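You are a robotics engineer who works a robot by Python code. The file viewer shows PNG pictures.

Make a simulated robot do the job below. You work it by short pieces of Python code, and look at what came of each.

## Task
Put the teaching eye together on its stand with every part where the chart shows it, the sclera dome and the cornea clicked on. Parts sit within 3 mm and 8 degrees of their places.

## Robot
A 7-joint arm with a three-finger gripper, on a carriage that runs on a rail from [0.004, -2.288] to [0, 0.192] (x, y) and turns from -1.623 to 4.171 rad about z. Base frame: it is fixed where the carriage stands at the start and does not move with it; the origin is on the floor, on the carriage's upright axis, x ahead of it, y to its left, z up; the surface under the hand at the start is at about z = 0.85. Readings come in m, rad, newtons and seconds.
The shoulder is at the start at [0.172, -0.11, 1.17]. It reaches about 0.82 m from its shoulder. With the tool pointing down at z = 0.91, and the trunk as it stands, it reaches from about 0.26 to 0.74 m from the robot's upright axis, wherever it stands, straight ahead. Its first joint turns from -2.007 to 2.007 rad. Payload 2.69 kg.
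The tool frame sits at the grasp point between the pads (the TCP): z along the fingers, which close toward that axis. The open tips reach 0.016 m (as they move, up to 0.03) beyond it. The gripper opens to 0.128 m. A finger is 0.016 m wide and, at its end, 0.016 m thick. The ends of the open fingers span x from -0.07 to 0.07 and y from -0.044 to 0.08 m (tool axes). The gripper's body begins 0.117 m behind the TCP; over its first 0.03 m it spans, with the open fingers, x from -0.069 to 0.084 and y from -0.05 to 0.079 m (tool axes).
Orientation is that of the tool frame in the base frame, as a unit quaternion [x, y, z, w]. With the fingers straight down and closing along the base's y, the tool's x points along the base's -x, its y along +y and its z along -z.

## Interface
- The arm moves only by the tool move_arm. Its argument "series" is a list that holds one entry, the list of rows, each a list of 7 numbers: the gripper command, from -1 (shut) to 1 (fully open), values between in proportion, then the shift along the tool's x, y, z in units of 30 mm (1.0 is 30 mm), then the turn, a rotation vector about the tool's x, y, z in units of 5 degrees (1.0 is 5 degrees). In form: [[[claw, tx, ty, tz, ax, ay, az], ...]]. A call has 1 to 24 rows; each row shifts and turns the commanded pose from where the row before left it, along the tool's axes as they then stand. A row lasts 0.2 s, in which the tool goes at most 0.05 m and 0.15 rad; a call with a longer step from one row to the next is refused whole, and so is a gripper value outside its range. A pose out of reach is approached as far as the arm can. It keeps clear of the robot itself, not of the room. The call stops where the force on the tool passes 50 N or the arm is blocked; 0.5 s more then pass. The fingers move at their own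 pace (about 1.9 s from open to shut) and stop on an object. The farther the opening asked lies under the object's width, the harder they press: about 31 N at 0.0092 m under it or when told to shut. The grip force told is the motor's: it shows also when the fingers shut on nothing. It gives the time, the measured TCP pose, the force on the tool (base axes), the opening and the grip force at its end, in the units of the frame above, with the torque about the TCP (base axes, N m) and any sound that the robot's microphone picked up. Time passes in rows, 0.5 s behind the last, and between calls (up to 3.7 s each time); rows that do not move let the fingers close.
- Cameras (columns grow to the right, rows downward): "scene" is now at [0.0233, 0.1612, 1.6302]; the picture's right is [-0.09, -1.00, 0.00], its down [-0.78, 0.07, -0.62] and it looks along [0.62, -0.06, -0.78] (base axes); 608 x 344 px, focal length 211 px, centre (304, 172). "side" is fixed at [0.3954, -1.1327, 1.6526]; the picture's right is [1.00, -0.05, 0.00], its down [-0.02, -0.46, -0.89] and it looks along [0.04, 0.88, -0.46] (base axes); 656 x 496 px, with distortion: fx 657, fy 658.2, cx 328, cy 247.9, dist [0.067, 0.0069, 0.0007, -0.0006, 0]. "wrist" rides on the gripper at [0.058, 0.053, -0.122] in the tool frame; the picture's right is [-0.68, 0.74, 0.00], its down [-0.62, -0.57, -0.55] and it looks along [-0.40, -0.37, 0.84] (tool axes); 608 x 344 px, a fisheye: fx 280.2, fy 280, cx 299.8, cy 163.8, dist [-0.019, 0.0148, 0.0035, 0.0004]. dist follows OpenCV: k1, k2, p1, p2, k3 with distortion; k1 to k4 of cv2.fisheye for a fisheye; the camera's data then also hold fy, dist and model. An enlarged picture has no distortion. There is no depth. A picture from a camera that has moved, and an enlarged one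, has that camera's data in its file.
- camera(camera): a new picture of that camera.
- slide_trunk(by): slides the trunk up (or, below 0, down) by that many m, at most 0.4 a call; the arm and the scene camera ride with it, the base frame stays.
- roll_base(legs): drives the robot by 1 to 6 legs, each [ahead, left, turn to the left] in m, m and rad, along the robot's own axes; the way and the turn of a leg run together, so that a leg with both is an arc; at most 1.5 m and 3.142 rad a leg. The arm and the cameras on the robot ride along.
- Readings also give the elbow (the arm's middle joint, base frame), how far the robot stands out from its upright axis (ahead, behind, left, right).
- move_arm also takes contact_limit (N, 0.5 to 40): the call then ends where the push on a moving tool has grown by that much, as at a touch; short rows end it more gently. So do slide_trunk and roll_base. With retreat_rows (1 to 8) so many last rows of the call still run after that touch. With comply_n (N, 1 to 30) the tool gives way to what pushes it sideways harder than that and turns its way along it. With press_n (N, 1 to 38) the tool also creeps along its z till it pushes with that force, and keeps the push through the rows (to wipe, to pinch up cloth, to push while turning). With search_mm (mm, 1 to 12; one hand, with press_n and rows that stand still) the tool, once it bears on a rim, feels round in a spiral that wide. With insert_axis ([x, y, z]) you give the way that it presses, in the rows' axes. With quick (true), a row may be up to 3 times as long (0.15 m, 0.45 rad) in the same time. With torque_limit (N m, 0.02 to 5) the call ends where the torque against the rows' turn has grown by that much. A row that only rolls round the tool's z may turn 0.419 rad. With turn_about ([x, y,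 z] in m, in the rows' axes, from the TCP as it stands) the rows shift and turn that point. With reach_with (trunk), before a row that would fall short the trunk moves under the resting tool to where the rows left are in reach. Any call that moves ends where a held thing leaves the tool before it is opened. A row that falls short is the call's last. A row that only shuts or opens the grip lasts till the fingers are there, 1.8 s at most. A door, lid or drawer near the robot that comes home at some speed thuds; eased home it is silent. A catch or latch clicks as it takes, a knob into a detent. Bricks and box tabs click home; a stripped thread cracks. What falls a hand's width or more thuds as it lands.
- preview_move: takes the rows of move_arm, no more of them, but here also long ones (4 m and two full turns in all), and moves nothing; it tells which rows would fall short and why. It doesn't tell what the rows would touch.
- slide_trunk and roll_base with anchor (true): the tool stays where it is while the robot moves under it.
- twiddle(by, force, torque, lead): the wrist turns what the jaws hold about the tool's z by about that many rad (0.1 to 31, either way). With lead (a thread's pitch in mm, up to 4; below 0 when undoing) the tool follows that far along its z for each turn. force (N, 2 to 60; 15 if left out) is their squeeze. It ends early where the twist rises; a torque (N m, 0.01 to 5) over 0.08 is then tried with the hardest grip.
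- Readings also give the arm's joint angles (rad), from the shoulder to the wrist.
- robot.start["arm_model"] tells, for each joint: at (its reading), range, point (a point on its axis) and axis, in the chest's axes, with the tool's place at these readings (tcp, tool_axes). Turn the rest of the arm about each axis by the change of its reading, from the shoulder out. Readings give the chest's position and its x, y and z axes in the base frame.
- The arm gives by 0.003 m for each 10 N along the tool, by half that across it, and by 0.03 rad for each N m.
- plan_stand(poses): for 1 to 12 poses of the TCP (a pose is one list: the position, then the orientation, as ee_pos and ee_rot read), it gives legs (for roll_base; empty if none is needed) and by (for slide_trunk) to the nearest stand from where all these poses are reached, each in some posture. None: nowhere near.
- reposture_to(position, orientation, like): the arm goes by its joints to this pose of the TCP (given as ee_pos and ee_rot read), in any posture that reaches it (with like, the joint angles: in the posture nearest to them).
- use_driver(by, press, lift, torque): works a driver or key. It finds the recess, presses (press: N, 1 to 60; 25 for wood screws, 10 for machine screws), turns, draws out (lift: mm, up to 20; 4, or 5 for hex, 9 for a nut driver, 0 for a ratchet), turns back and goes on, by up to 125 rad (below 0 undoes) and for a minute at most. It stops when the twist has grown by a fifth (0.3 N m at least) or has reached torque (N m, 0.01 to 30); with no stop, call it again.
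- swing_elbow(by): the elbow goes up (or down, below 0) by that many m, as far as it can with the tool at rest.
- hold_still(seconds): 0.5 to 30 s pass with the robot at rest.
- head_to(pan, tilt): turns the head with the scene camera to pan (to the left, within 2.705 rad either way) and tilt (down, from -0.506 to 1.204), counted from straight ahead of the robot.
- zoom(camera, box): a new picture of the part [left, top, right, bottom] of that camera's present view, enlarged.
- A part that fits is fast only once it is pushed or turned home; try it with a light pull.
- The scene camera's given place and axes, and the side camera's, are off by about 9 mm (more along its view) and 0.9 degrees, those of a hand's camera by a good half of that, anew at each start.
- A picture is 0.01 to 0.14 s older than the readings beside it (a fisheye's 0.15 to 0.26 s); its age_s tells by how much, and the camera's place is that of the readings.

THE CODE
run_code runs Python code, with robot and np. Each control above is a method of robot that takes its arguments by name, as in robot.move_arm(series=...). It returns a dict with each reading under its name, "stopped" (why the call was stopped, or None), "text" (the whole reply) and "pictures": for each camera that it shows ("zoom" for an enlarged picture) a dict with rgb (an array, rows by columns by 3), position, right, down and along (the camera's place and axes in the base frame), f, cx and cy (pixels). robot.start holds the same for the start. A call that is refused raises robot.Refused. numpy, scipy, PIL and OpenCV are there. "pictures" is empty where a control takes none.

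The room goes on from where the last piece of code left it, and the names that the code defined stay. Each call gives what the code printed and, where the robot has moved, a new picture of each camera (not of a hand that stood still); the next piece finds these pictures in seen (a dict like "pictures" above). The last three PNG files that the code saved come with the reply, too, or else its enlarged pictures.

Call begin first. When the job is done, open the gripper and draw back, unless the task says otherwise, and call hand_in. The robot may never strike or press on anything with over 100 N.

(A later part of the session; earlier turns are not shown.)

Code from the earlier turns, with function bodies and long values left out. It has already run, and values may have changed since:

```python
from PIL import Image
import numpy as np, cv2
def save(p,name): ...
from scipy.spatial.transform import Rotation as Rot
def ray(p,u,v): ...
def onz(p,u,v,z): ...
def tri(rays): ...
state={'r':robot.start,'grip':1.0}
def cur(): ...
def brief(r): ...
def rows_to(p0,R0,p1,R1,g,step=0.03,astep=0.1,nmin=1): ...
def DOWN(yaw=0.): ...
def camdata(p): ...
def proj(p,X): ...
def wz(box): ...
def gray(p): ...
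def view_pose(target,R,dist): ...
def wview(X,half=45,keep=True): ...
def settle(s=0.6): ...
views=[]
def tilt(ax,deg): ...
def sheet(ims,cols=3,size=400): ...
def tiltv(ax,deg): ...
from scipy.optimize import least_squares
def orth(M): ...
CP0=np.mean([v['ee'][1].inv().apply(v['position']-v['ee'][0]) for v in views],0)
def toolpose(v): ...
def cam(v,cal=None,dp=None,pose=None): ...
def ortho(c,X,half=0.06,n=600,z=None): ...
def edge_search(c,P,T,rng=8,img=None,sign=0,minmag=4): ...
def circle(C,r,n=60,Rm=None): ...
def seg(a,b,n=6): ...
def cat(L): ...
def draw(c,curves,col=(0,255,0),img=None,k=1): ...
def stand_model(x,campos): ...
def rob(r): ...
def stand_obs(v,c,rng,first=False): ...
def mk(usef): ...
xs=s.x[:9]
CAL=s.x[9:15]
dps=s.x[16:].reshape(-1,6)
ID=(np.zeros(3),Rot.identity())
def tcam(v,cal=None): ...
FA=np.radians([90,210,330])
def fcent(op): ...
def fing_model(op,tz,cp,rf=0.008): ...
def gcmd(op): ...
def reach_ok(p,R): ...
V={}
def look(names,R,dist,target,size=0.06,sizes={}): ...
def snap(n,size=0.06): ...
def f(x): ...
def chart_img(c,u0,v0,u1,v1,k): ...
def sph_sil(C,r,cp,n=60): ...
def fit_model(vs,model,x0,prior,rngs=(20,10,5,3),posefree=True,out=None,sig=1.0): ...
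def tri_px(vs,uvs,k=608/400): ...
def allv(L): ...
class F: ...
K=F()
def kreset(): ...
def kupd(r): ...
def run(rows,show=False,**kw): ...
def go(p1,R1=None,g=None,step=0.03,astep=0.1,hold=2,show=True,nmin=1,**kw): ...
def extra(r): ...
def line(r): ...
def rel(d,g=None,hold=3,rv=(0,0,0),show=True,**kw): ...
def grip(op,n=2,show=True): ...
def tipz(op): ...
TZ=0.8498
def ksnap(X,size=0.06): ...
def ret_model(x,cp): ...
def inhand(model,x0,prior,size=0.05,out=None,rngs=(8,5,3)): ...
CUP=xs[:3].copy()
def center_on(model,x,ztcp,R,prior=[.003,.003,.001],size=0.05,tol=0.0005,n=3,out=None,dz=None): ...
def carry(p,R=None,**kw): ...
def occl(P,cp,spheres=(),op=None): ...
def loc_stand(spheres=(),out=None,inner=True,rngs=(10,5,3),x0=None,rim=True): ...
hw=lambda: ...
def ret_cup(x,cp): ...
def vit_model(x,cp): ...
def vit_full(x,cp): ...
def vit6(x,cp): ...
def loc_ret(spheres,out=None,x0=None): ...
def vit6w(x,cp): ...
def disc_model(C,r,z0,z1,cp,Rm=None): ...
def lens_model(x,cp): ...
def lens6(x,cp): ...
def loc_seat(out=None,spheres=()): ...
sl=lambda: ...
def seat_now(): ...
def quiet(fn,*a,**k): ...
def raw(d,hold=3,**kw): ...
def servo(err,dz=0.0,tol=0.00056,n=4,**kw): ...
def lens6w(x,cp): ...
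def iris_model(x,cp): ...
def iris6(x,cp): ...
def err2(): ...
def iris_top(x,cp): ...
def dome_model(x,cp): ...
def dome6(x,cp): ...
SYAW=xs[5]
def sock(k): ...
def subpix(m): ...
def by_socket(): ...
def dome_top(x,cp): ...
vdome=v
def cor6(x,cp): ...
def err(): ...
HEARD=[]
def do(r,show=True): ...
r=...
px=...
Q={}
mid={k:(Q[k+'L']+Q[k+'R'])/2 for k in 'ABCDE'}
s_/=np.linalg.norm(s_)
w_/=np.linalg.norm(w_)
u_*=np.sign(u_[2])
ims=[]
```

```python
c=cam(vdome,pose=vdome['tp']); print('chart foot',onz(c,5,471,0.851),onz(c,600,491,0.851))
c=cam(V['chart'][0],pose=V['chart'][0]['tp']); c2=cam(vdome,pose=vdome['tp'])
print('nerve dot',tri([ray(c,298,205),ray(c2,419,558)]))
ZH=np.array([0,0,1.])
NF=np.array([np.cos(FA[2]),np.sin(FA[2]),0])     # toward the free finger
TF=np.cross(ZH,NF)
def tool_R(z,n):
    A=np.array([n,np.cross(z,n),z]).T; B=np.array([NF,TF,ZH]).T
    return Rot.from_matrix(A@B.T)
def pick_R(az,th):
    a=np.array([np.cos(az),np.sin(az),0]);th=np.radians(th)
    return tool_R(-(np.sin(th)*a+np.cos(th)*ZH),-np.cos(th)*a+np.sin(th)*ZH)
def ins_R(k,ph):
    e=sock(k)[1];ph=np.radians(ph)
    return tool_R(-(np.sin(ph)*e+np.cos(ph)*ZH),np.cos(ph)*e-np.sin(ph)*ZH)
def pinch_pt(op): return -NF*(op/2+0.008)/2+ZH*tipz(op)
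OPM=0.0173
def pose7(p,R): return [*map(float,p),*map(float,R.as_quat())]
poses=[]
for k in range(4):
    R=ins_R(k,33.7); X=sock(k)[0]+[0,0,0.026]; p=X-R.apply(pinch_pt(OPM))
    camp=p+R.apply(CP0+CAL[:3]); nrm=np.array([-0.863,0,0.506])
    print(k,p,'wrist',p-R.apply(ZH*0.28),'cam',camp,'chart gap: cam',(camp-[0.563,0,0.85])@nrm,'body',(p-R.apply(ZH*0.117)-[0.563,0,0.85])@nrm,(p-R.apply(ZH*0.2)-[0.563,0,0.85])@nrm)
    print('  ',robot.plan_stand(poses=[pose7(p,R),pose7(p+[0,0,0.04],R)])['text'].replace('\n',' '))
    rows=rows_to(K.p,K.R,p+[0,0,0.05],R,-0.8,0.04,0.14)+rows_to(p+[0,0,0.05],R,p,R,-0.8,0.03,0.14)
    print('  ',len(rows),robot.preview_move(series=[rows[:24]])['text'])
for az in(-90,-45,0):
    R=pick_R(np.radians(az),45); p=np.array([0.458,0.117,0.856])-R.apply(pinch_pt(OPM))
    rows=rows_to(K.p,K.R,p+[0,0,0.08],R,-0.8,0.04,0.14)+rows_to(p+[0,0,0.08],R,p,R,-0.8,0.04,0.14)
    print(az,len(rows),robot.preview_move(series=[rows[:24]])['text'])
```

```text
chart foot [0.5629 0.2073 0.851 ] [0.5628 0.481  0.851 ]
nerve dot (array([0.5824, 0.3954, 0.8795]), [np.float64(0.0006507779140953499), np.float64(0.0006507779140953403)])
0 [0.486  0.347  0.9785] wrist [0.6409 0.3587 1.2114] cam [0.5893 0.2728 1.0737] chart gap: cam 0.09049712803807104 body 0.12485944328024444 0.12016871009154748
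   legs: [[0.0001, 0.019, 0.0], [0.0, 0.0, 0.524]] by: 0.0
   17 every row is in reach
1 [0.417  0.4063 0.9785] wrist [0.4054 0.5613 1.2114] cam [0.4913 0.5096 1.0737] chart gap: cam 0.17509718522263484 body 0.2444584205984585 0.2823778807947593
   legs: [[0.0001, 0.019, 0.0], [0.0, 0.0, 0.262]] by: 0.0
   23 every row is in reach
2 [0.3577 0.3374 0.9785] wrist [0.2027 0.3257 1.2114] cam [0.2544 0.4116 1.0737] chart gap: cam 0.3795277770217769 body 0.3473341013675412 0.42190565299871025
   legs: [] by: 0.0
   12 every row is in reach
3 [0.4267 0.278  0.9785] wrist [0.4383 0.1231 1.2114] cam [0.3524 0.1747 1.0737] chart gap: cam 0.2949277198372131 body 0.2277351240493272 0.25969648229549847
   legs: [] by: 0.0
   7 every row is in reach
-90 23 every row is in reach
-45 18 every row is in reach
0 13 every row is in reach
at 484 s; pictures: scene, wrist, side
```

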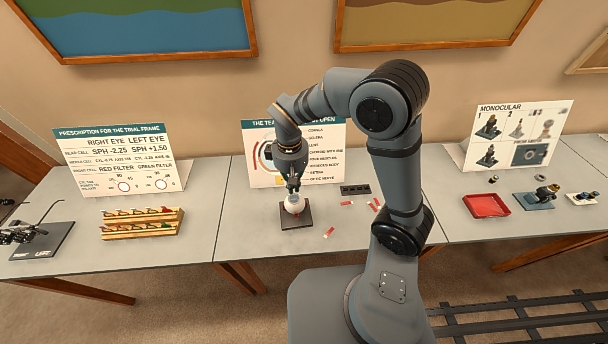

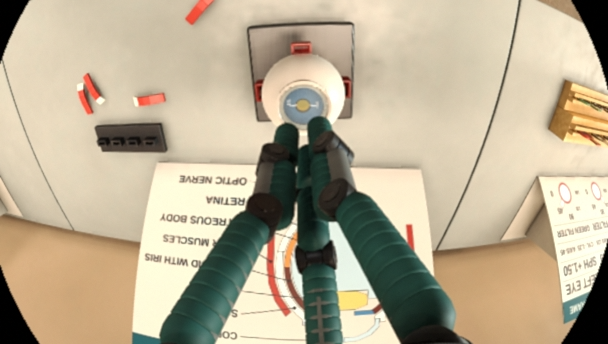

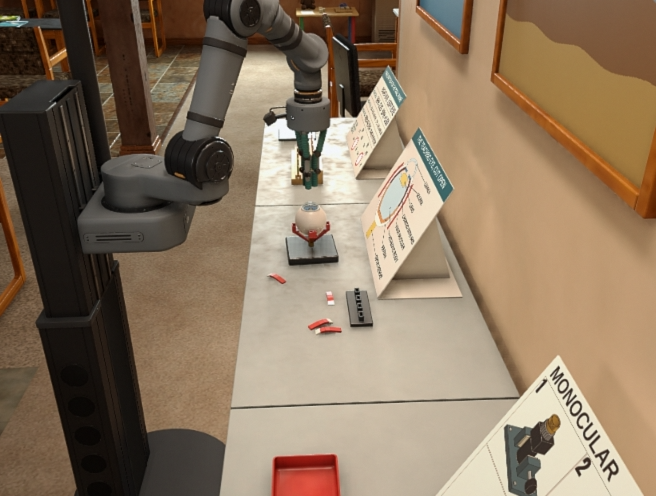

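```python
# muscle frame: x = u (outward), y = w (width), z = s (up from the foot)
ST=np.array([[1.2,0,-1.2,0,5.6],[2,1.6,-2,1.6,6.4],[2,24.0,-2,23.8,6.4],[0.6,34.6,-3.3,33.7,6.4],[-3.2,44.6,-6.8,42.8,6.4],[-9.7,52.95,-11.0,51.8,7.4]])/1000
def mesh(ST):
    Vt=np.array([[[s[0],s[4],s[1]],[s[0],-s[4],s[1]],[s[2],-s[4],s[3]],[s[2],s[4],s[3]]] for s in ST]).reshape(-1,3)
    Fq=[[4*j+i,4*j+(i+1)%4,4*j+4+(i+1)%4,4*j+4+i] for j in range(len(ST)-1) for i in range(4)]+[[3,2,1,0],[4*len(ST)-4+i for i in range(4)]]
    N=[];E={}
    for q,f_ in enumerate(Fq):
        p=Vt[f_];n=-np.cross(p[2]-p[0],p[3]-p[1]);N.append(n/np.linalg.norm(n))
        for i in range(4): E.setdefault(tuple(sorted((f_[i],f_[(i+1)%4]))),[]).append(q)
    N=np.array(N)
    if N[4][0]<0: N=-N
    return Vt,np.array(Fq),N,E
MV,MF,MN,ME=mesh(ST)
EP=[];ET=[];EF=[];EW=[]
for (a,b),fs in ME.items():
    L=np.linalg.norm(MV[a]-MV[b]); n=max(1,int(L/0.0016)); P,T=seg(MV[a],MV[b],n)
    EP.append(P);ET.append(T);EF+=[fs]*n;EW+=[a//4==4 and b//4==4]*n
EP=np.vstack(EP);ET=np.vstack(ET);EF=np.array(EF);EW=np.array(EW)
TRI=np.vstack([MV[MF[:,[0,1,2]]],MV[MF[:,[0,2,3]]]])
def mus_vis(cl):
    d=cl-EP; fr=np.stack([(MN[EF[:,i]]*d).sum(1)>0 for i in(0,1)],1)
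    vis=(fr[:,0]!=fr[:,1])|(EW&fr.any(1))
    d=d/np.linalg.norm(d,axis=1,keepdims=True)
    e1=TRI[:,1]-TRI[:,0];e2=TRI[:,2]-TRI[:,0];hh=np.cross(d[:,None],e2[None]);a=(hh*e1).sum(2);a[np.abs(a)<1e-15]=1e-15
    s=EP[:,None]-TRI[None,:,0];u=(s*hh).sum(2)/a;q=np.cross(s,e1[None]);v=(q*d[:,None]).sum(2)/a;t=(q*e2).sum(2)/a
    return vis&~((u>0.01)&(v>0.01)&(u+v<0.99)&(t>0.0006)).any(1)
INC=np.radians(11.3)
def lying(x):   # x: foot x, y, z, azimuth foot -> tip
    a=np.array([np.cos(x[3]),np.sin(x[3]),0]);s=np.cos(INC)*a+np.sin(INC)*ZH;u=-np.sin(INC)*a+np.cos(INC)*ZH
    return np.array(x[:3]),Rot.from_matrix(np.array([u,np.cross(s,u),s]).T)
def chroma(v):
    if 'ch' not in v:
        I=v['rgb'].astype(np.float32); v['ch']=np.stack([I[...,0]-I[...,1],0.45*I[...,1]],-1)
    return v['ch']
def fit_mus(vs,posefn,x0,prior,rngs=(20,10,5,3),free=None,out=None,posefree=False,verbose=True):
    x=np.array(x0,float);x0=x.copy();n=len(x);prior=np.array(prior,float);dp=np.zeros((len(vs),6))
    for rng in rngs:
        obs=[]
        for v,d in zip(vs,dp):
            c=cam(v,None,d,v['tp']);p,R=posefn(x);P=p+R.apply(EP)
            vis=mus_vis(R.inv().apply(c['position']-p))
            if free is not None: vis&=free(P,c['position'])
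            uv,nn,ok=edge_search(c,P,R.apply(ET),rng,chroma(v),minmag=2.5);obs.append((uv,nn,ok&vis,vis))
        def f(y):
            res=[(y[:n]-x0)/prior];p,R=posefn(y[:n]);P=p+R.apply(EP)
            for i,v in enumerate(vs):
                d=y[n+6*i:n+6*i+6] if posefree else None;c=cam(v,None,d,v['tp']);uv,nn,ok,_=obs[i]
                res.append(rob(((proj(c,P)-uv)*nn).sum(1)[ok]/max(1.2,rng/4)))
                if posefree: res+=[d[:3]/0.0005,d[3:]/0.001]
            return np.concatenate(res)
        s=least_squares(f,np.r_[x,dp.ravel()] if posefree else x,x_scale=0.001,max_nfev=30);x=s.x[:n]
        if posefree: dp=s.x[n:].reshape(-1,6)
    if out is not None:
        p,R=posefn(x)
        for v,d,o in zip(vs,dp,obs): out.append(draw(cam(v,None,d,v['tp']),(p+R.apply(EP))[o[3]],(0,255,255)))
    fit_mus.sd=np.sqrt(np.diag(np.linalg.inv(s.jac.T@s.jac)))[:n]; fit_mus.q=(s.cost,sum(o[2].sum() for o in obs),sum(o[3].sum() for o in obs))
    if verbose: print(np.round(x*1000,2),'sd',np.round(fit_mus.sd*1000,2),'cost',round(s.cost,1),'n',fit_mus.q[1:])
    return x
FZ=TZ+0.0016
def init_mus(v,foot,tip):
    c=cam(v,pose=v['tp']);a=onz(c,*foot,TZ+0.0025);b=onz(c,*tip,TZ+0.002);return [a[0],a[1],FZ,np.arctan2(b[1]-a[1],b[0]-a[0])]
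M={};ims=[]
pr=[.003,.003,.0005,.1]
M['m3']=fit_mus(V['m3'],lying,init_mus(V['m3'][0],(388,168),(382,516)),pr,out=ims,posefree=True)
M['m4']=fit_mus(V['m4'],lying,init_mus(V['m4'][0],(135,216),(463,340)),pr,out=ims,posefree=True)
M['m1']=fit_mus(V['m1'],lying,init_mus(V['m1'][2],(22,236),(378,140)),pr,out=ims,posefree=True)
M['m2']=fit_mus(V['m2']+V['m1'][2:],lying,init_mus(V['m1'][2],(472,240),(182,437)),pr,out=ims,posefree=True)
print({k:np.degrees(x[3]) for k,x in M.items()})
Image.fromarray(sheet(ims,4,450)).save('a.png')
```

```text
[  456.43   150.57   850.71 -1511.18] sd [0.3  0.3  0.29 1.19] cost 38.5 n (np.int64(275), np.int64(280))
[ 355.54  198.44  850.68 2328.62] sd [0.37 0.38 0.34 1.5 ] cost 16.1 n (np.int64(178), np.int64(187))
[  475.15     0.28   850.45 -3039.17] sd [0.3  0.32 0.3  1.26] cost 49.3 n (np.int64(266), np.int64(281))
[409.34  10.48 850.33 464.92] sd [0.3  0.3  0.29 1.28] cost 36.4 n (np.int64(233), np.int64(279))
{'m3': np.float64(-86.58430213571837), 'm4': np.float64(133.42024269471742), 'm1': np.float64(-174.13189562656015), 'm2': np.float64(26.63808405695707)}
at 484 s; pictures: a.png
```

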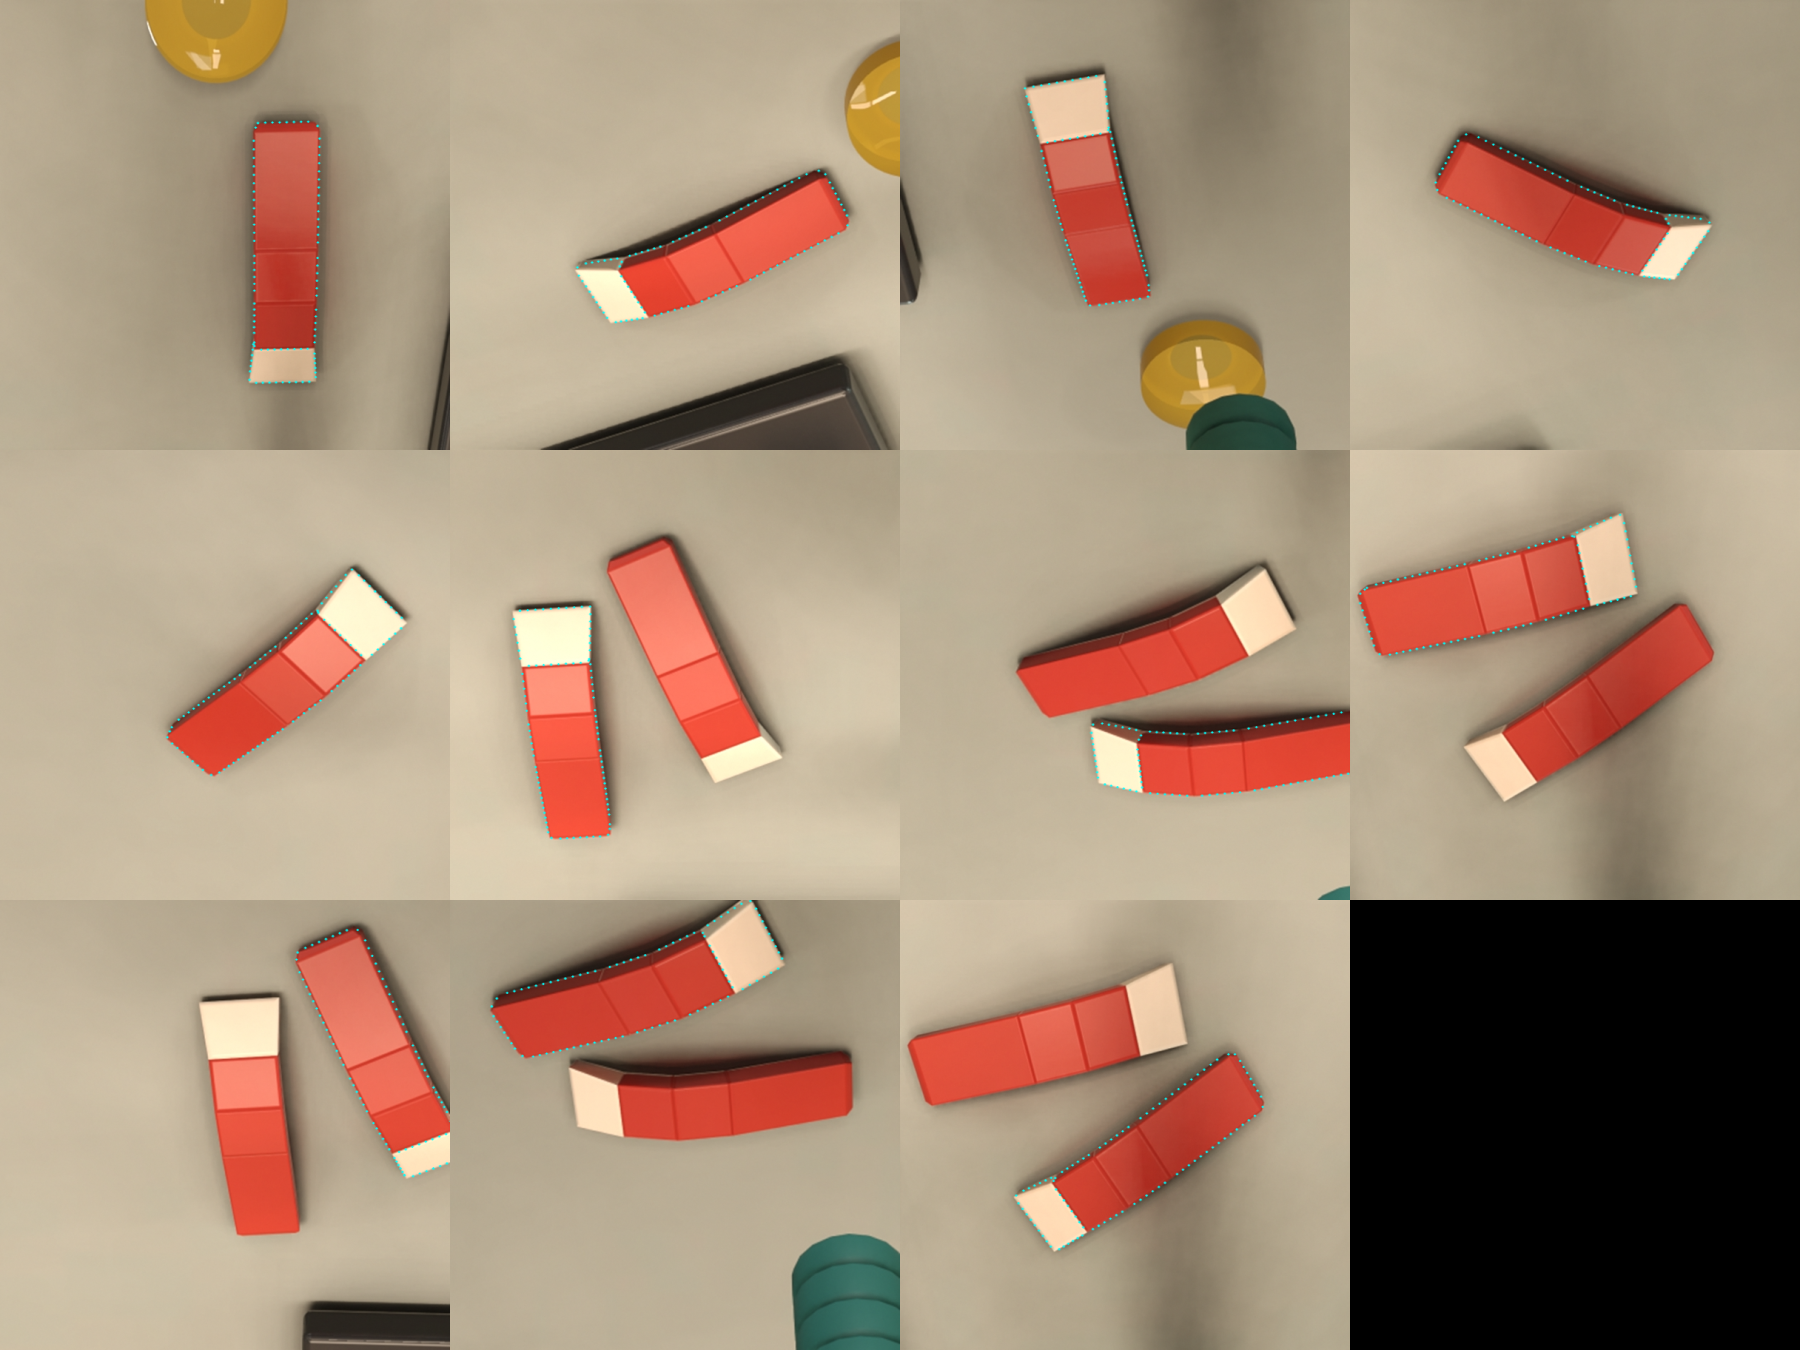

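```python
EI=[];EL=[]
for (a,b),fs in ME.items():
    L=np.linalg.norm(MV[a]-MV[b]); n=max(1,int(L/0.0016))
    for i in range(n): EI.append((a,b));EL.append((i+1)/(n+1))
EI=np.array(EI);EL=np.array(EL)[:,None]
def verts(ST): return np.array([[[s[0],s[4],s[1]],[s[0],-s[4],s[1]],[s[2],-s[4],s[3]],[s[2],s[4],s[3]]] for s in ST]).reshape(-1,3)
def epts(ST): Vt=verts(ST); return Vt[EI[:,0]]*(1-EL)+Vt[EI[:,1]]*EL
ST0=ST.copy()
def shape(q):
    S=ST0.copy()
    S[0,0]+=q[0];S[0,2]-=q[0];S[0,4]+=q[1]
    S[1:3,0]+=q[2];S[1:3,2]-=q[2];S[1:5,4]+=q[3];S[1,[1,3]]+=q[4]
    S[3,:4]+=[q[5]+q[2],q[6],q[5]-q[2],q[6]];S[4,:4]+=[q[7]+q[2],q[8],q[7]-q[2],q[8]];S[5]+=q[9:14]
    return S
sets={'m3':V['m3'],'m4':V['m4'],'m1':V['m1'],'m2':V['m2']+V['m1'][2:]}
items=[(j,v) for j,k in enumerate(sets) for v in sets[k]]
y=np.r_[np.zeros(14),np.concatenate([M[k] for k in sets]),np.zeros(3*len(items))]
def lay(S,x):
    Vt=verts(S);p,R=lying([x[0],x[1],0,x[3]]);return p+[0,0,x[2]],R
for rng in(6,4,3):
    obs=[];S=shape(y[:14]);P0=epts(S)
    for i,(j,v) in enumerate(items):
        p,R=lying(y[14+4*j:18+4*j]);c=cam(v,None,np.r_[y[30+3*i:33+3*i],0,0,0],v['tp'])
        uv,nn,ok=edge_search(c,p+R.apply(P0),R.apply(ET),rng,chroma(v),minmag=2.5);obs.append((uv,nn,ok&mus_vis(R.inv().apply(c['position']-p))))
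    def f(y):
        S=shape(y[:14]);P0=epts(S);Vt=verts(S);res=[y[:14]/0.0005,y[30:]/0.0006]
        for j in range(4):
            p,R=lying(y[14+4*j:18+4*j]);z=(p+R.apply(Vt))[:,2];res.append([(z[:8].min()-TZ)/0.0002,(z[-4:].min()-TZ)/0.0003])
        for i,(j,v) in enumerate(items):
            p,R=lying(y[14+4*j:18+4*j]);c=cam(v,None,np.r_[y[30+3*i:33+3*i],0,0,0],v['tp']);uv,nn,ok=obs[i]
            res.append(rob(((proj(c,p+R.apply(P0))-uv)*nn).sum(1)[ok]/1.0))
        return np.concatenate(res)
    s=least_squares(f,y,x_scale=0.001,max_nfev=20);y=s.x;print(round(s.cost,1),sum(o[2].sum() for o in obs))
ST=shape(y[:14]);print(np.round(ST*1000,2));print(np.round(y[14:30].reshape(4,4),4))
MV,MF,MN,_=mesh(ST);EP=epts(ST);TRI=np.vstack([MV[MF[:,[0,1,2]]],MV[MF[:,[0,2,3]]]])
for j,k in enumerate(sets): M[k]=y[14+4*j:18+4*j].copy()
p,R=lying(M['m3']);print(np.round(((p+R.apply(MV))[:,2]-TZ).reshape(-1,4)*1000,2))
```

```text
160.3 952
155.6 964
136.9 957
[[  1.42   0.    -1.42   0.     5.56]
 [  2.2    1.31  -2.2    1.31   6.23]
 [  2.2   24.    -2.2   23.8    6.23]
 [  0.82  34.59  -3.49  33.69   6.23]
 [ -3.05  44.14  -7.05  42.34   6.23]
 [ -9.61  52.5  -11.96  50.5    7.32]]
[[ 0.4561  0.1504  0.8517 -1.5117]
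 [ 0.3548  0.1983  0.8517  2.3279]
 [ 0.4745  0.0003  0.8516 -3.0392]
 [ 0.4095  0.0107  0.8516  0.4639]]
[[3.3  3.3  0.51 0.51]
 [4.32 4.32 0.01 0.01]
 [8.77 8.77 4.41 4.41]
 [9.49 9.49 5.09 5.09]
 [7.57 7.57 3.29 3.29]
 [2.77 2.77 0.08 0.08]]
at 484 s; pictures: none, as the robot has not moved
```

```python
def RT(psi,tau):
    e=np.array([np.cos(np.radians(psi)),np.sin(np.radians(psi)),0]);t=np.radians(tau)
    return tool_R(-(np.sin(t)*e+np.cos(t)*ZH),np.cos(t)*e-np.sin(t)*ZH)
state['pt']=(45-150.,0.)
OPM=0.0169; PP=pinch_pt(OPM)
def pinch_now(): return K.p+K.R.apply(PP)
def path(X1,psi,tau,g,step=0.025,astep=6.5,X0=None,pt0=None,R0=None,p0=None):
    X0=pinch_now() if X0 is None else X0; ps0,ta0=state['pt'] if pt0 is None else pt0; X1=np.array(X1,float)
    n=max(1,int(np.ceil(np.linalg.norm(X1-X0)/step)),int(np.ceil(np.hypot(psi-ps0,tau-ta0)/astep)))
    p,R=(K.p,K.R) if p0 is None else (p0,R0);rows=[]
    for i in range(1,n+1):
        t=i/n;R1=RT(ps0+t*(psi-ps0),ta0+t*(tau-ta0));p1=X0+t*(X1-X0)-R1.apply(PP)
        rows+=rows_to(p,R,p1,R1,g,0.048,0.148);p,R=p1,R1
    return rows
def go2(X1,psi=None,tau=None,g=None,hold=2,show=True,need=False,**kw):
    psi=state['pt'][0] if psi is None else psi; tau=state['pt'][1] if tau is None else tau
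    g=state['grip'] if g is None else g
    rows=path(X1,psi,tau,g,**kw)+[[float(g),0,0,0,0,0,0]]*hold
    for i in range(0,len(rows),24):
        t=robot.preview_move(series=[rows[i:i+24]])['text']
        if 'every row' not in t: raise RuntimeError(t)
        r=run(rows[i:i+24])
        if r['stopped']: raise RuntimeError('stopped')
        if need and r['gripper_force']<4: raise RuntimeError('grip lost')
    state['pt']=(psi,tau)
    if show: print('pinch at',np.round(pinch_now(),4),'psi,tau',state['pt'],'F',r.get('mean force'),'op',r['opening'],'gf',r['gripper_force'],'q',r['joint angles'],'elbow',r['elbow'])
    return r
TH=40.
def pinch_target(x,s=0.032):
    """where the finger ends' middle should be when the fingers' lowest edge is on the table"""
    p,R=lying(x); X=p+R.apply([0,0,s]); a=np.array([np.cos(x[3]),np.sin(x[3]),0])
    X=X-a*0.0012; X[2]=TZ+0.008*np.sin(np.radians(TH)); return X
X=pinch_target(M['m3']); psi=np.degrees(M['m3'][3])-180
print(X,psi)
go2([0.43,0.15,1.0],-170,0,g=gcmd(0.028))
go2(X+[0,0,0.07],psi,-TH)
go2(X+[0,0,0.025],step=0.01,hold=3)
ims=[]
fr=lambda P,cp:occl(P,cp)
v=ksnap(X,0.045); M['m3']=fit_mus([v],lying,M['m3'],[.003,.003,.0005,.03],rngs=(14,8,4,3),free=fr,out=ims)
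zs=robot.zoom(camera='side',box=[290,255,390,330])['pictures']['zoom']
Image.fromarray(sheet(ims+[zs['rgb']],2,608)).save('a.png')
```

```text
[0.4579 0.1203 0.8549] -266.6137684846968
pinch at [0.4303 0.1512 1.0004] psi,tau (-170, 0) F [0.04, -0.32, 0.16] op 0.0284 gf 0.1 q [0.784, -1.131, 0.199, 2.251, -0.213, 0.803, 0.489] elbow [0.2591, 0.0943, 1.467]
pinch at [0.4578 0.1204 0.9248] psi,tau (np.float64(-266.6137684846968), -40.0) F [0.03, -0.22, -0.05] op 0.0284 gf 0.2 q [1.002, -0.668, 0.784, 1.991, 0.59, 1.044, 0.686] elbow [0.3585, -0.0362, 1.369]
pinch at [0.4578 0.12   0.8798] psi,tau (np.float64(-266.6137684846968), -40.0) F [-0.59, 0.1, -0.22] op 0.0284 gf 0.1 q [0.998, -0.663, 0.92, 1.963, 0.682, 0.963, 0.595] elbow [0.3806, -0.0435, 1.3373]
[  456.72   152.27   851.73 -1512.52] sd [ 0.26  0.3   0.48 15.16] cost 0.8 n (np.int64(22), np.int64(22))
at 493 s; pictures: scene, wrist, side, a.png
```

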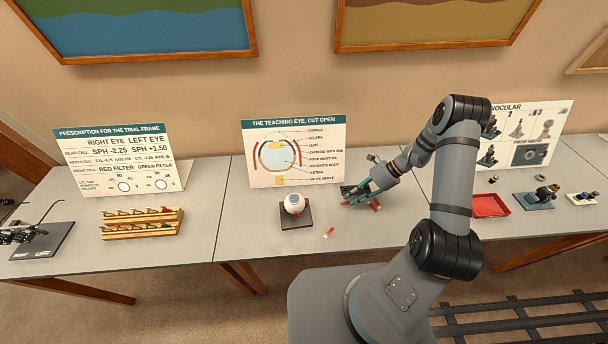

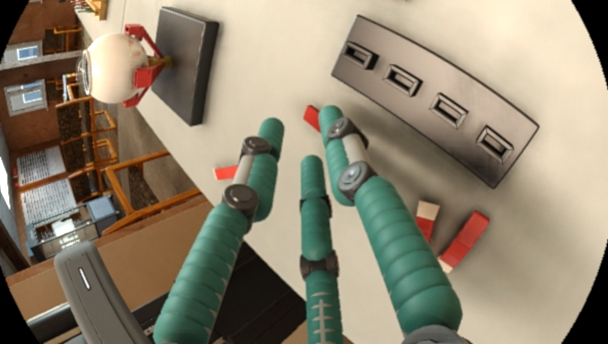

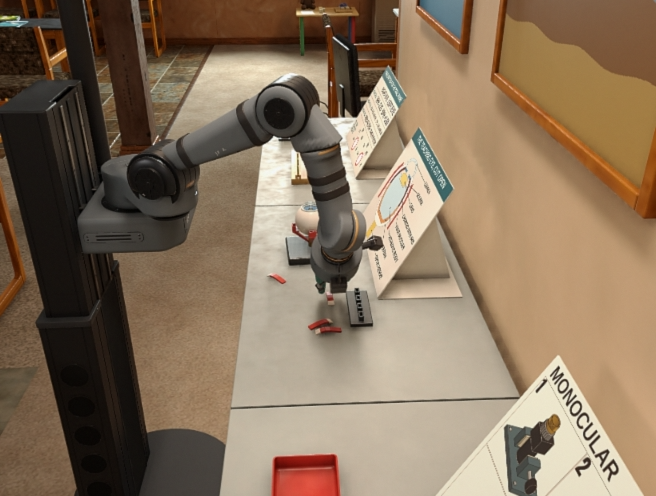

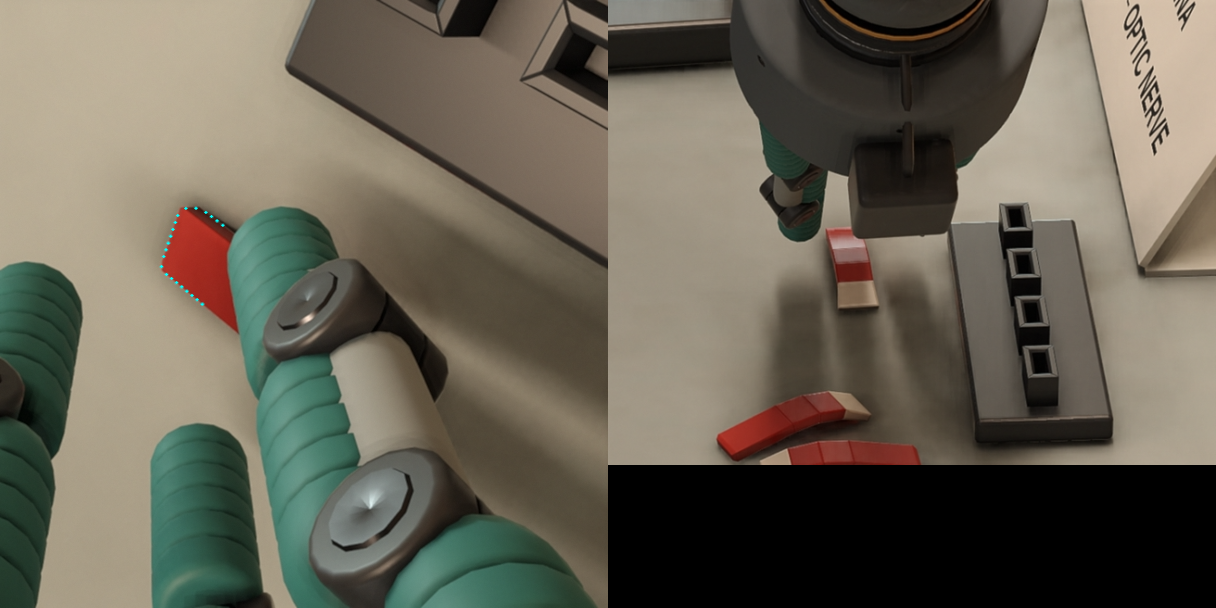

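```python
def mus_err(name):
    def err():
        X=pinch_target(M[name]); v=ksnap(X+[0,0,0.0],0.04)
        M[name]=fit_mus([v],lying,M[name],[.002,.002,.0005,.01],rngs=(12,7,4,3),free=fr,out=ims,verbose=False)
        return pinch_target(M[name])-pinch_now()
    return err
ims=[];err=mus_err('m3')
servo(err,-0.013,tol=0.0008); servo(err,-0.006,tol=0.0007)
print(M['m3'],fit_mus.q,fit_mus.sd)
zs=robot.zoom(camera='scene',box=[322,185,372,215])['pictures']['zoom']
Image.fromarray(sheet(ims[-1:]+[zs['rgb']],2,608)).save('a.png')
```

```text
err [  1.15   0.14 -11.87] F [-0.02, 0.24, -0.61] z 0.8936
   err [ -0.19   1.3  -11.84] F [0.53, -0.29, -0.07] z 0.8936
   err [ -0.52   0.41 -12.04] F [-0.07, 0.02, -0.39] z 0.8949
   err [-1.23  0.33 -5.91] F [0.13, 0.3, 0.1] z 0.8872
   err [-0.45  0.42 -5.95] F [0.19, 0.11, -0.15] z 0.888
[ 0.4559  0.151   0.8518 -1.5072] (np.float64(1.1164152949772388), np.int64(39), np.int64(39)) [0.0002 0.0003 0.0004 0.0048]
at 497 s; pictures: scene, wrist, side, a.png
```

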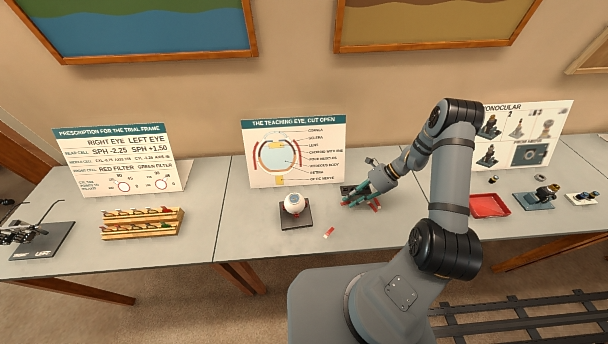

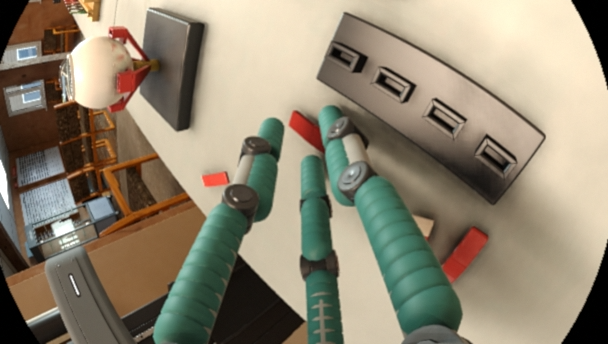

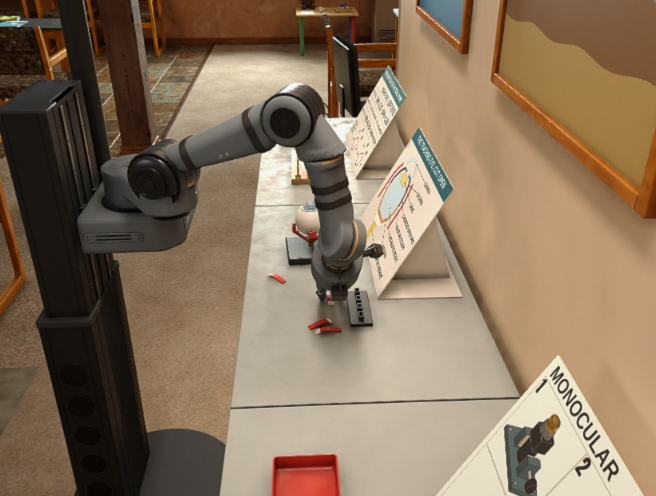

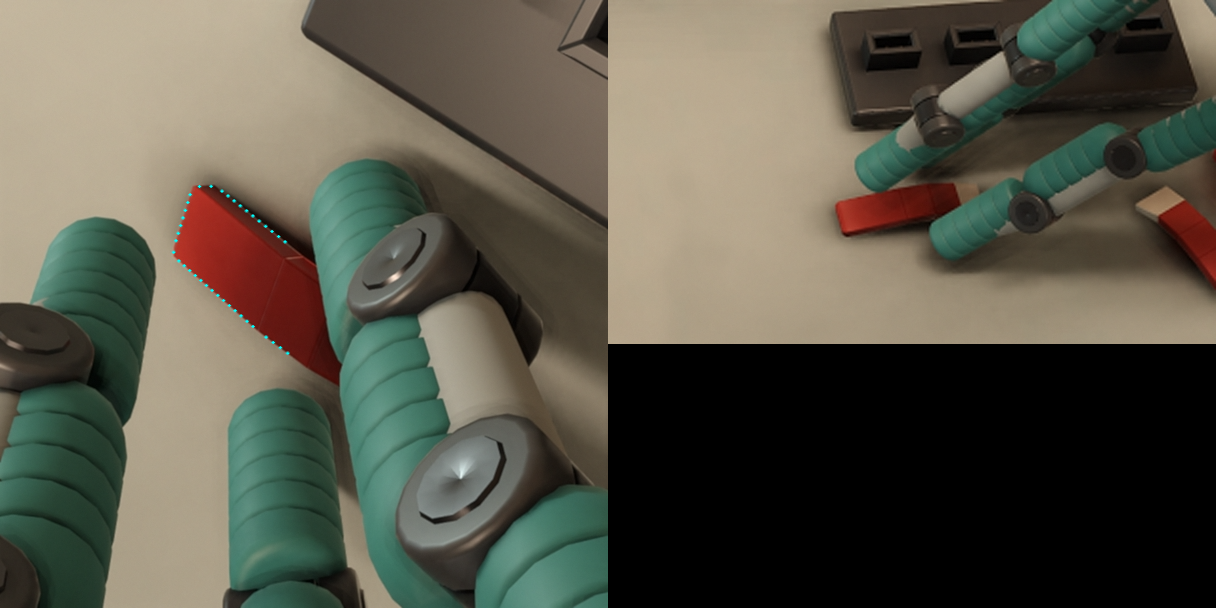

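```python
def lying_in_tool(x):
    p,R=lying(x); return K.R.inv().apply(p-K.p),K.R.inv()*R
PIV=np.array([0.0005,0,0.032])
def held_pose(base):
    p0,R0=base
    def fn(x):  # shift (muscle axes) and turn about the pinch
        R=R0*Rot.from_rotvec(x[3:6]); return p0+R0.apply(PIV+x[:3])-R.apply(PIV),R
    return fn
frt=lambda P,cp:occl(K.p+K.R.apply(P),K.p+K.R.apply(cp))
def fit_held(base,prior=[.002,.0004,.002,.02,.2,.02],rngs=(16,9,5,3),out=None):
    v=ksnap(K.p+K.R.apply(base[0]+base[1].apply([0,0,0.018])),0.032); v['tp']=ID
    fn=held_pose(base); x=fit_mus([v],fn,np.zeros(6),prior,rngs=rngs,free=frt,out=out); return fn(x)
def describe(hp):
    p,R=hp; B=np.array([NF,TF,ZH]); s=B@R.apply(ZH); w=B@R.apply([0,1,0])
    print('   foot (n,t,z)',np.round(B@p*1000,2),'pivot',np.round(B@(p+R.apply(PIV)-PP)*1000,2),'lean',round(np.degrees(np.arctan2(-s[0],-s[2])),2),'side',round(np.degrees(np.arcsin(s[1])),2),'w',np.round(w,3))
grip(0.021)
r=rel([0,0,-0.009],step=0.0006,contact_limit=1.5,hold=0,show=False); line(settle())
print(err()*1000)
HP=lying_in_tool(M['m3']); describe(HP)
grip(0.010,4)
ims=[]
HP=fit_held(HP,out=ims); describe(HP)
if state['r']['gripper_force']>8:
    for dz in(0.002,0.004): carry(K.p+[0,0,dz],step=0.002)
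    settle(1.5); HP=fit_held(HP,out=ims); describe(HP)
Image.fromarray(sheet(ims,2,608)).save('a.png')
```

```text
[0.46, 0.1074, 0.888] K [0.459  0.1086 0.8878] F [0.09, 0.26, -0.01] T [-0.03, -0.04, 0.01] op 0.0215 gf 0.0
t 500.0 pos [0.459, 0.1068, 0.8824] rv [  22.51   41.83 -111.03] F [-0.2, 0.3, 0.8] T [0.0, 0.03, -0.01] open 0.0215 gf 0.1 stop stopped in row 8: the force on the tool changed by as much as was asked; the commanded pose now lies on the row's line, as far along as the tool got
   >> joints allow a turn about the tool's z of: [2.443, -3.84]
   >> stopped in row 8: the force on the tool changed by as much as was asked; the commanded pose now lies on the row's line, as far along as the tool got
[0.4593, 0.108, 0.8834] K [0.459  0.1068 0.8824] F [0.18, -0.07, 0.0] T [0.01, -0.04, -0.02] op 0.0215 gf 0.1
[ 0.6852 -0.3612 -0.5091]
   foot (n,t,z) [12.12  0.49 50.36] pivot [ 0.72  0.67 -3.2 ] lean 38.71 side 0.33 w [-0.004 -1.    -0.004]
[0.4594, 0.108, 0.8834] K [0.4592 0.1074 0.8829] F [0.1, 0.07, 0.09] T [0.02, 0.01, 0.01] op 0.0175 gf 18.3
[ 0.45 -0.02 -0.74 -4.92  7.53 -0.06] sd [ 0.52  0.34  0.97 15.81 29.71 16.91] cost 1.9 n (np.int64(23), np.int64(23))
   foot (n,t,z) [12.75  0.66 50.8 ] pivot [ 1.54  0.69 -2.9 ] lean 38.28 side 0.04 w [-0.001 -1.    -0.   ]
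go [0.4592 0.1074 0.8849] meas-aim [-0.2  0.3  0.3] [0. 0. 0.] K-aim [-0.1  0.1  0.1] F [0.04, 0.67, 0.21] op 0.0175 gf 18.6 q [0.991, -0.658, 0.988, 1.941, 0.73, 0.932, 0.553]
go [0.4591 0.1075 0.889 ] meas-aim [1.6 1.2 0.1] [-0.03  0.02 -0.06] K-aim [0.4 0.3 0. ] F [0.09, -0.06, -0.47] op 0.0175 gf 18.0 q [0.99, -0.656, 0.976, 1.944, 0.723, 0.937, 0.564]
[ -0.14  -0.04   0.28   2.34 -11.65  -1.35] sd [ 0.52  0.34  0.97 15.92 30.95 17.21] cost 2.1 n (np.int64(23), np.int64(23))
   foot (n,t,z) [12.76  0.63 50.44] pivot [ 1.26  0.73 -3.04] lean 38.94 side 0.18 w [-0.002 -1.    -0.003]
at 505 s; pictures: scene, wrist, side, a.png
```

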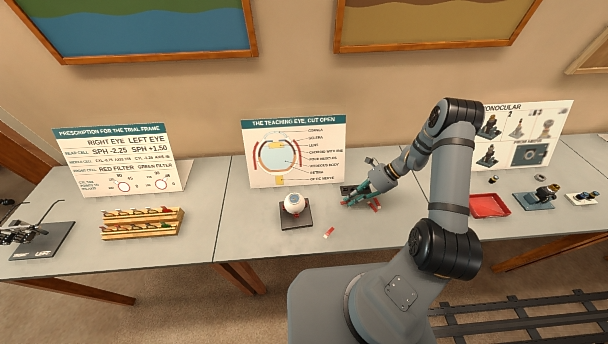

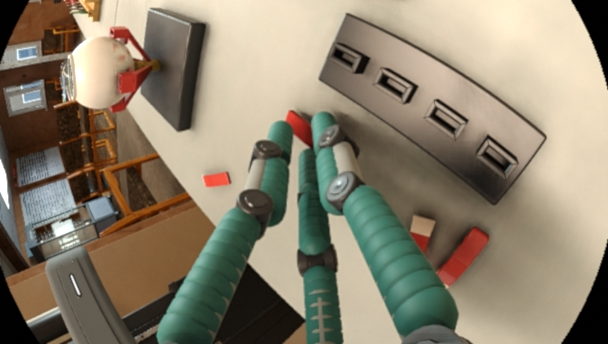

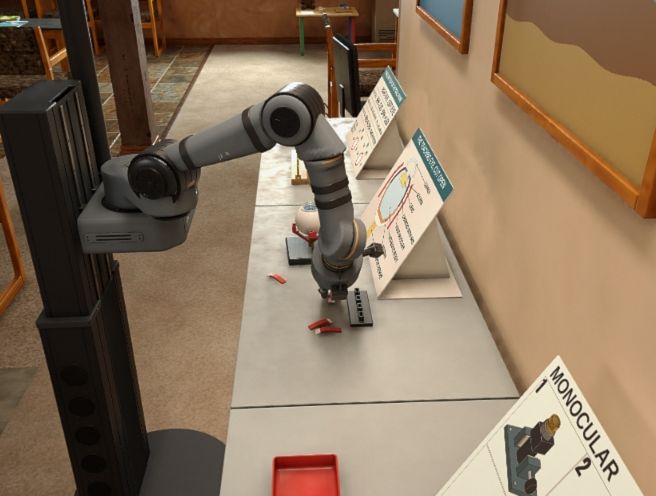

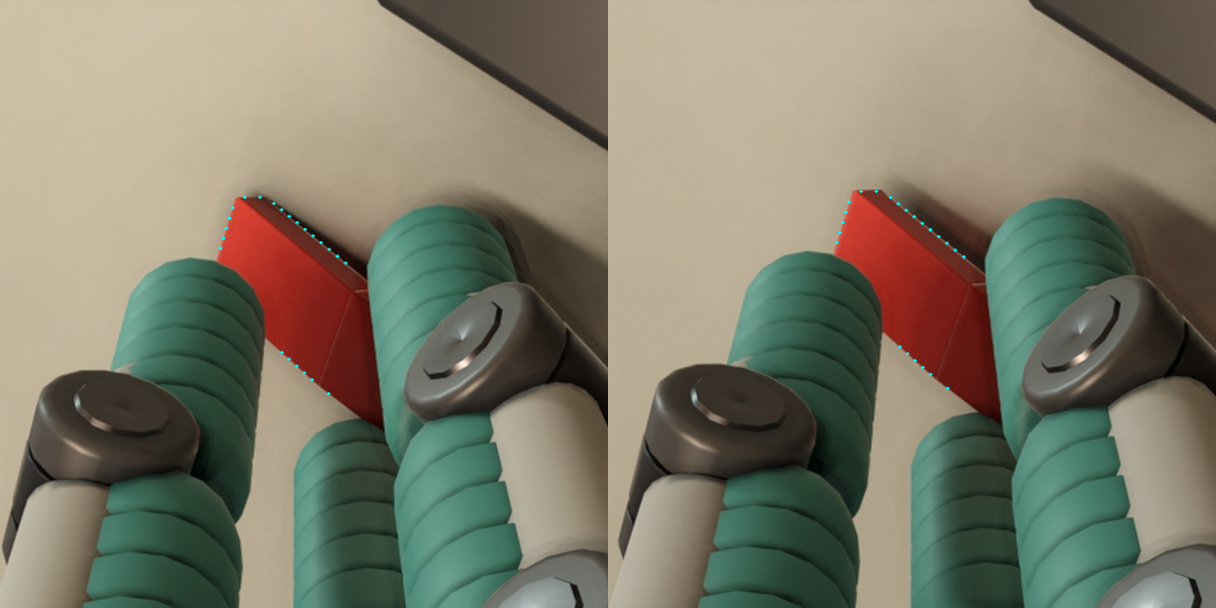

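```python
ims=[]
go2(pinch_now()+[0,0,0.05],step=0.01,need=True)
go2([0.42,0.16,0.97],-235,0,step=0.012,astep=5,need=True)
HP=fit_held(HP,out=ims); describe(HP)
KS=2; PSI=np.degrees(SYAW)-180
S0,e_=sock(KS)
go2([0.375,0.26,1.01],PSI,25,step=0.012,astep=5,need=True)
go2(S0+[0,0,0.065]+e_*0.004,PSI,38.7,step=0.012,astep=5,need=True,hold=3)
HP=fit_held(HP,out=ims); describe(HP)
v=ksnap(S0+[0,0,0.015],0.06); c=cam(v,pose=v['tp'])
ims.append(draw(c,np.vstack([stand_model(xs,c['position'])[0][120:],sph_sil(CUP+[0,0,0.0085],0.03865,c['position'])[0]])))
zs=robot.zoom(camera='side',box=[255,180,345,248])['pictures']['zoom']
Image.fromarray(sheet(ims[1:]+[zs['rgb']],3,600)).save('a.png')
```

```text
pinch at [0.4583 0.1199 0.9119] psi,tau (np.float64(-266.6137684846968), -40.0) F [0.08, 0.38, -0.16] op 0.0175 gf 18.6 q [0.981, -0.644, 0.817, 2.002, 0.623, 1.011, 0.651] elbow [0.3694, -0.037, 1.3627]
pinch at [0.4198 0.1602 0.9702] psi,tau (-235, 0) F [-0.23, -0.12, -0.19] op 0.0175 gf 18.4 q [0.588, -0.942, 0.206, 2.423, -0.154, 0.592, 1.695] elbow [0.2789, 0.1137, 1.4654]
[-0.08  0.16 -0.37  3.98 11.93  6.29] sd [ 0.52  0.34  1.   15.98 31.1  17.3 ] cost 1.8 n (np.int64(23), np.int64(23))
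   foot (n,t,z) [12.63  0.34 51.01] pivot [ 1.44  0.57 -2.7 ] lean 38.26 side 0.41 w [-0.009 -1.    -0.002]
pinch at [0.3751 0.26   1.0099] psi,tau (np.float64(-175.7011926212899), 25) F [-0.2, 0.05, 0.0] op 0.0175 gf 18.3 q [0.972, -2.136, 0.161, 2.461, -1.077, 0.569, 2.3] elbow [0.1803, 0.1165, 1.4726]
pinch at [0.3763 0.339  0.9987] psi,tau (np.float64(-175.7011926212899), 38.7) F [0.02, 0.25, 0.05] op 0.0175 gf 17.9 q [0.867, -2.375, 0.438, 2.321, -1.457, 0.831, 2.848] elbow [0.1735, 0.206, 1.4382]
[-0.08  0.12 -0.5   2.18 11.24  4.38] sd [ 0.51  0.34  0.98 15.72 29.78 16.9 ] cost 1.4 n (np.int64(25), np.int64(25))
   foot (n,t,z) [12.59  0.15 51.67] pivot [ 1.68  0.44 -2.26] lean 37.62 side 0.52 w [-0.014 -1.    -0.001]
at 515 s; pictures: scene, wrist, side, a.png
```

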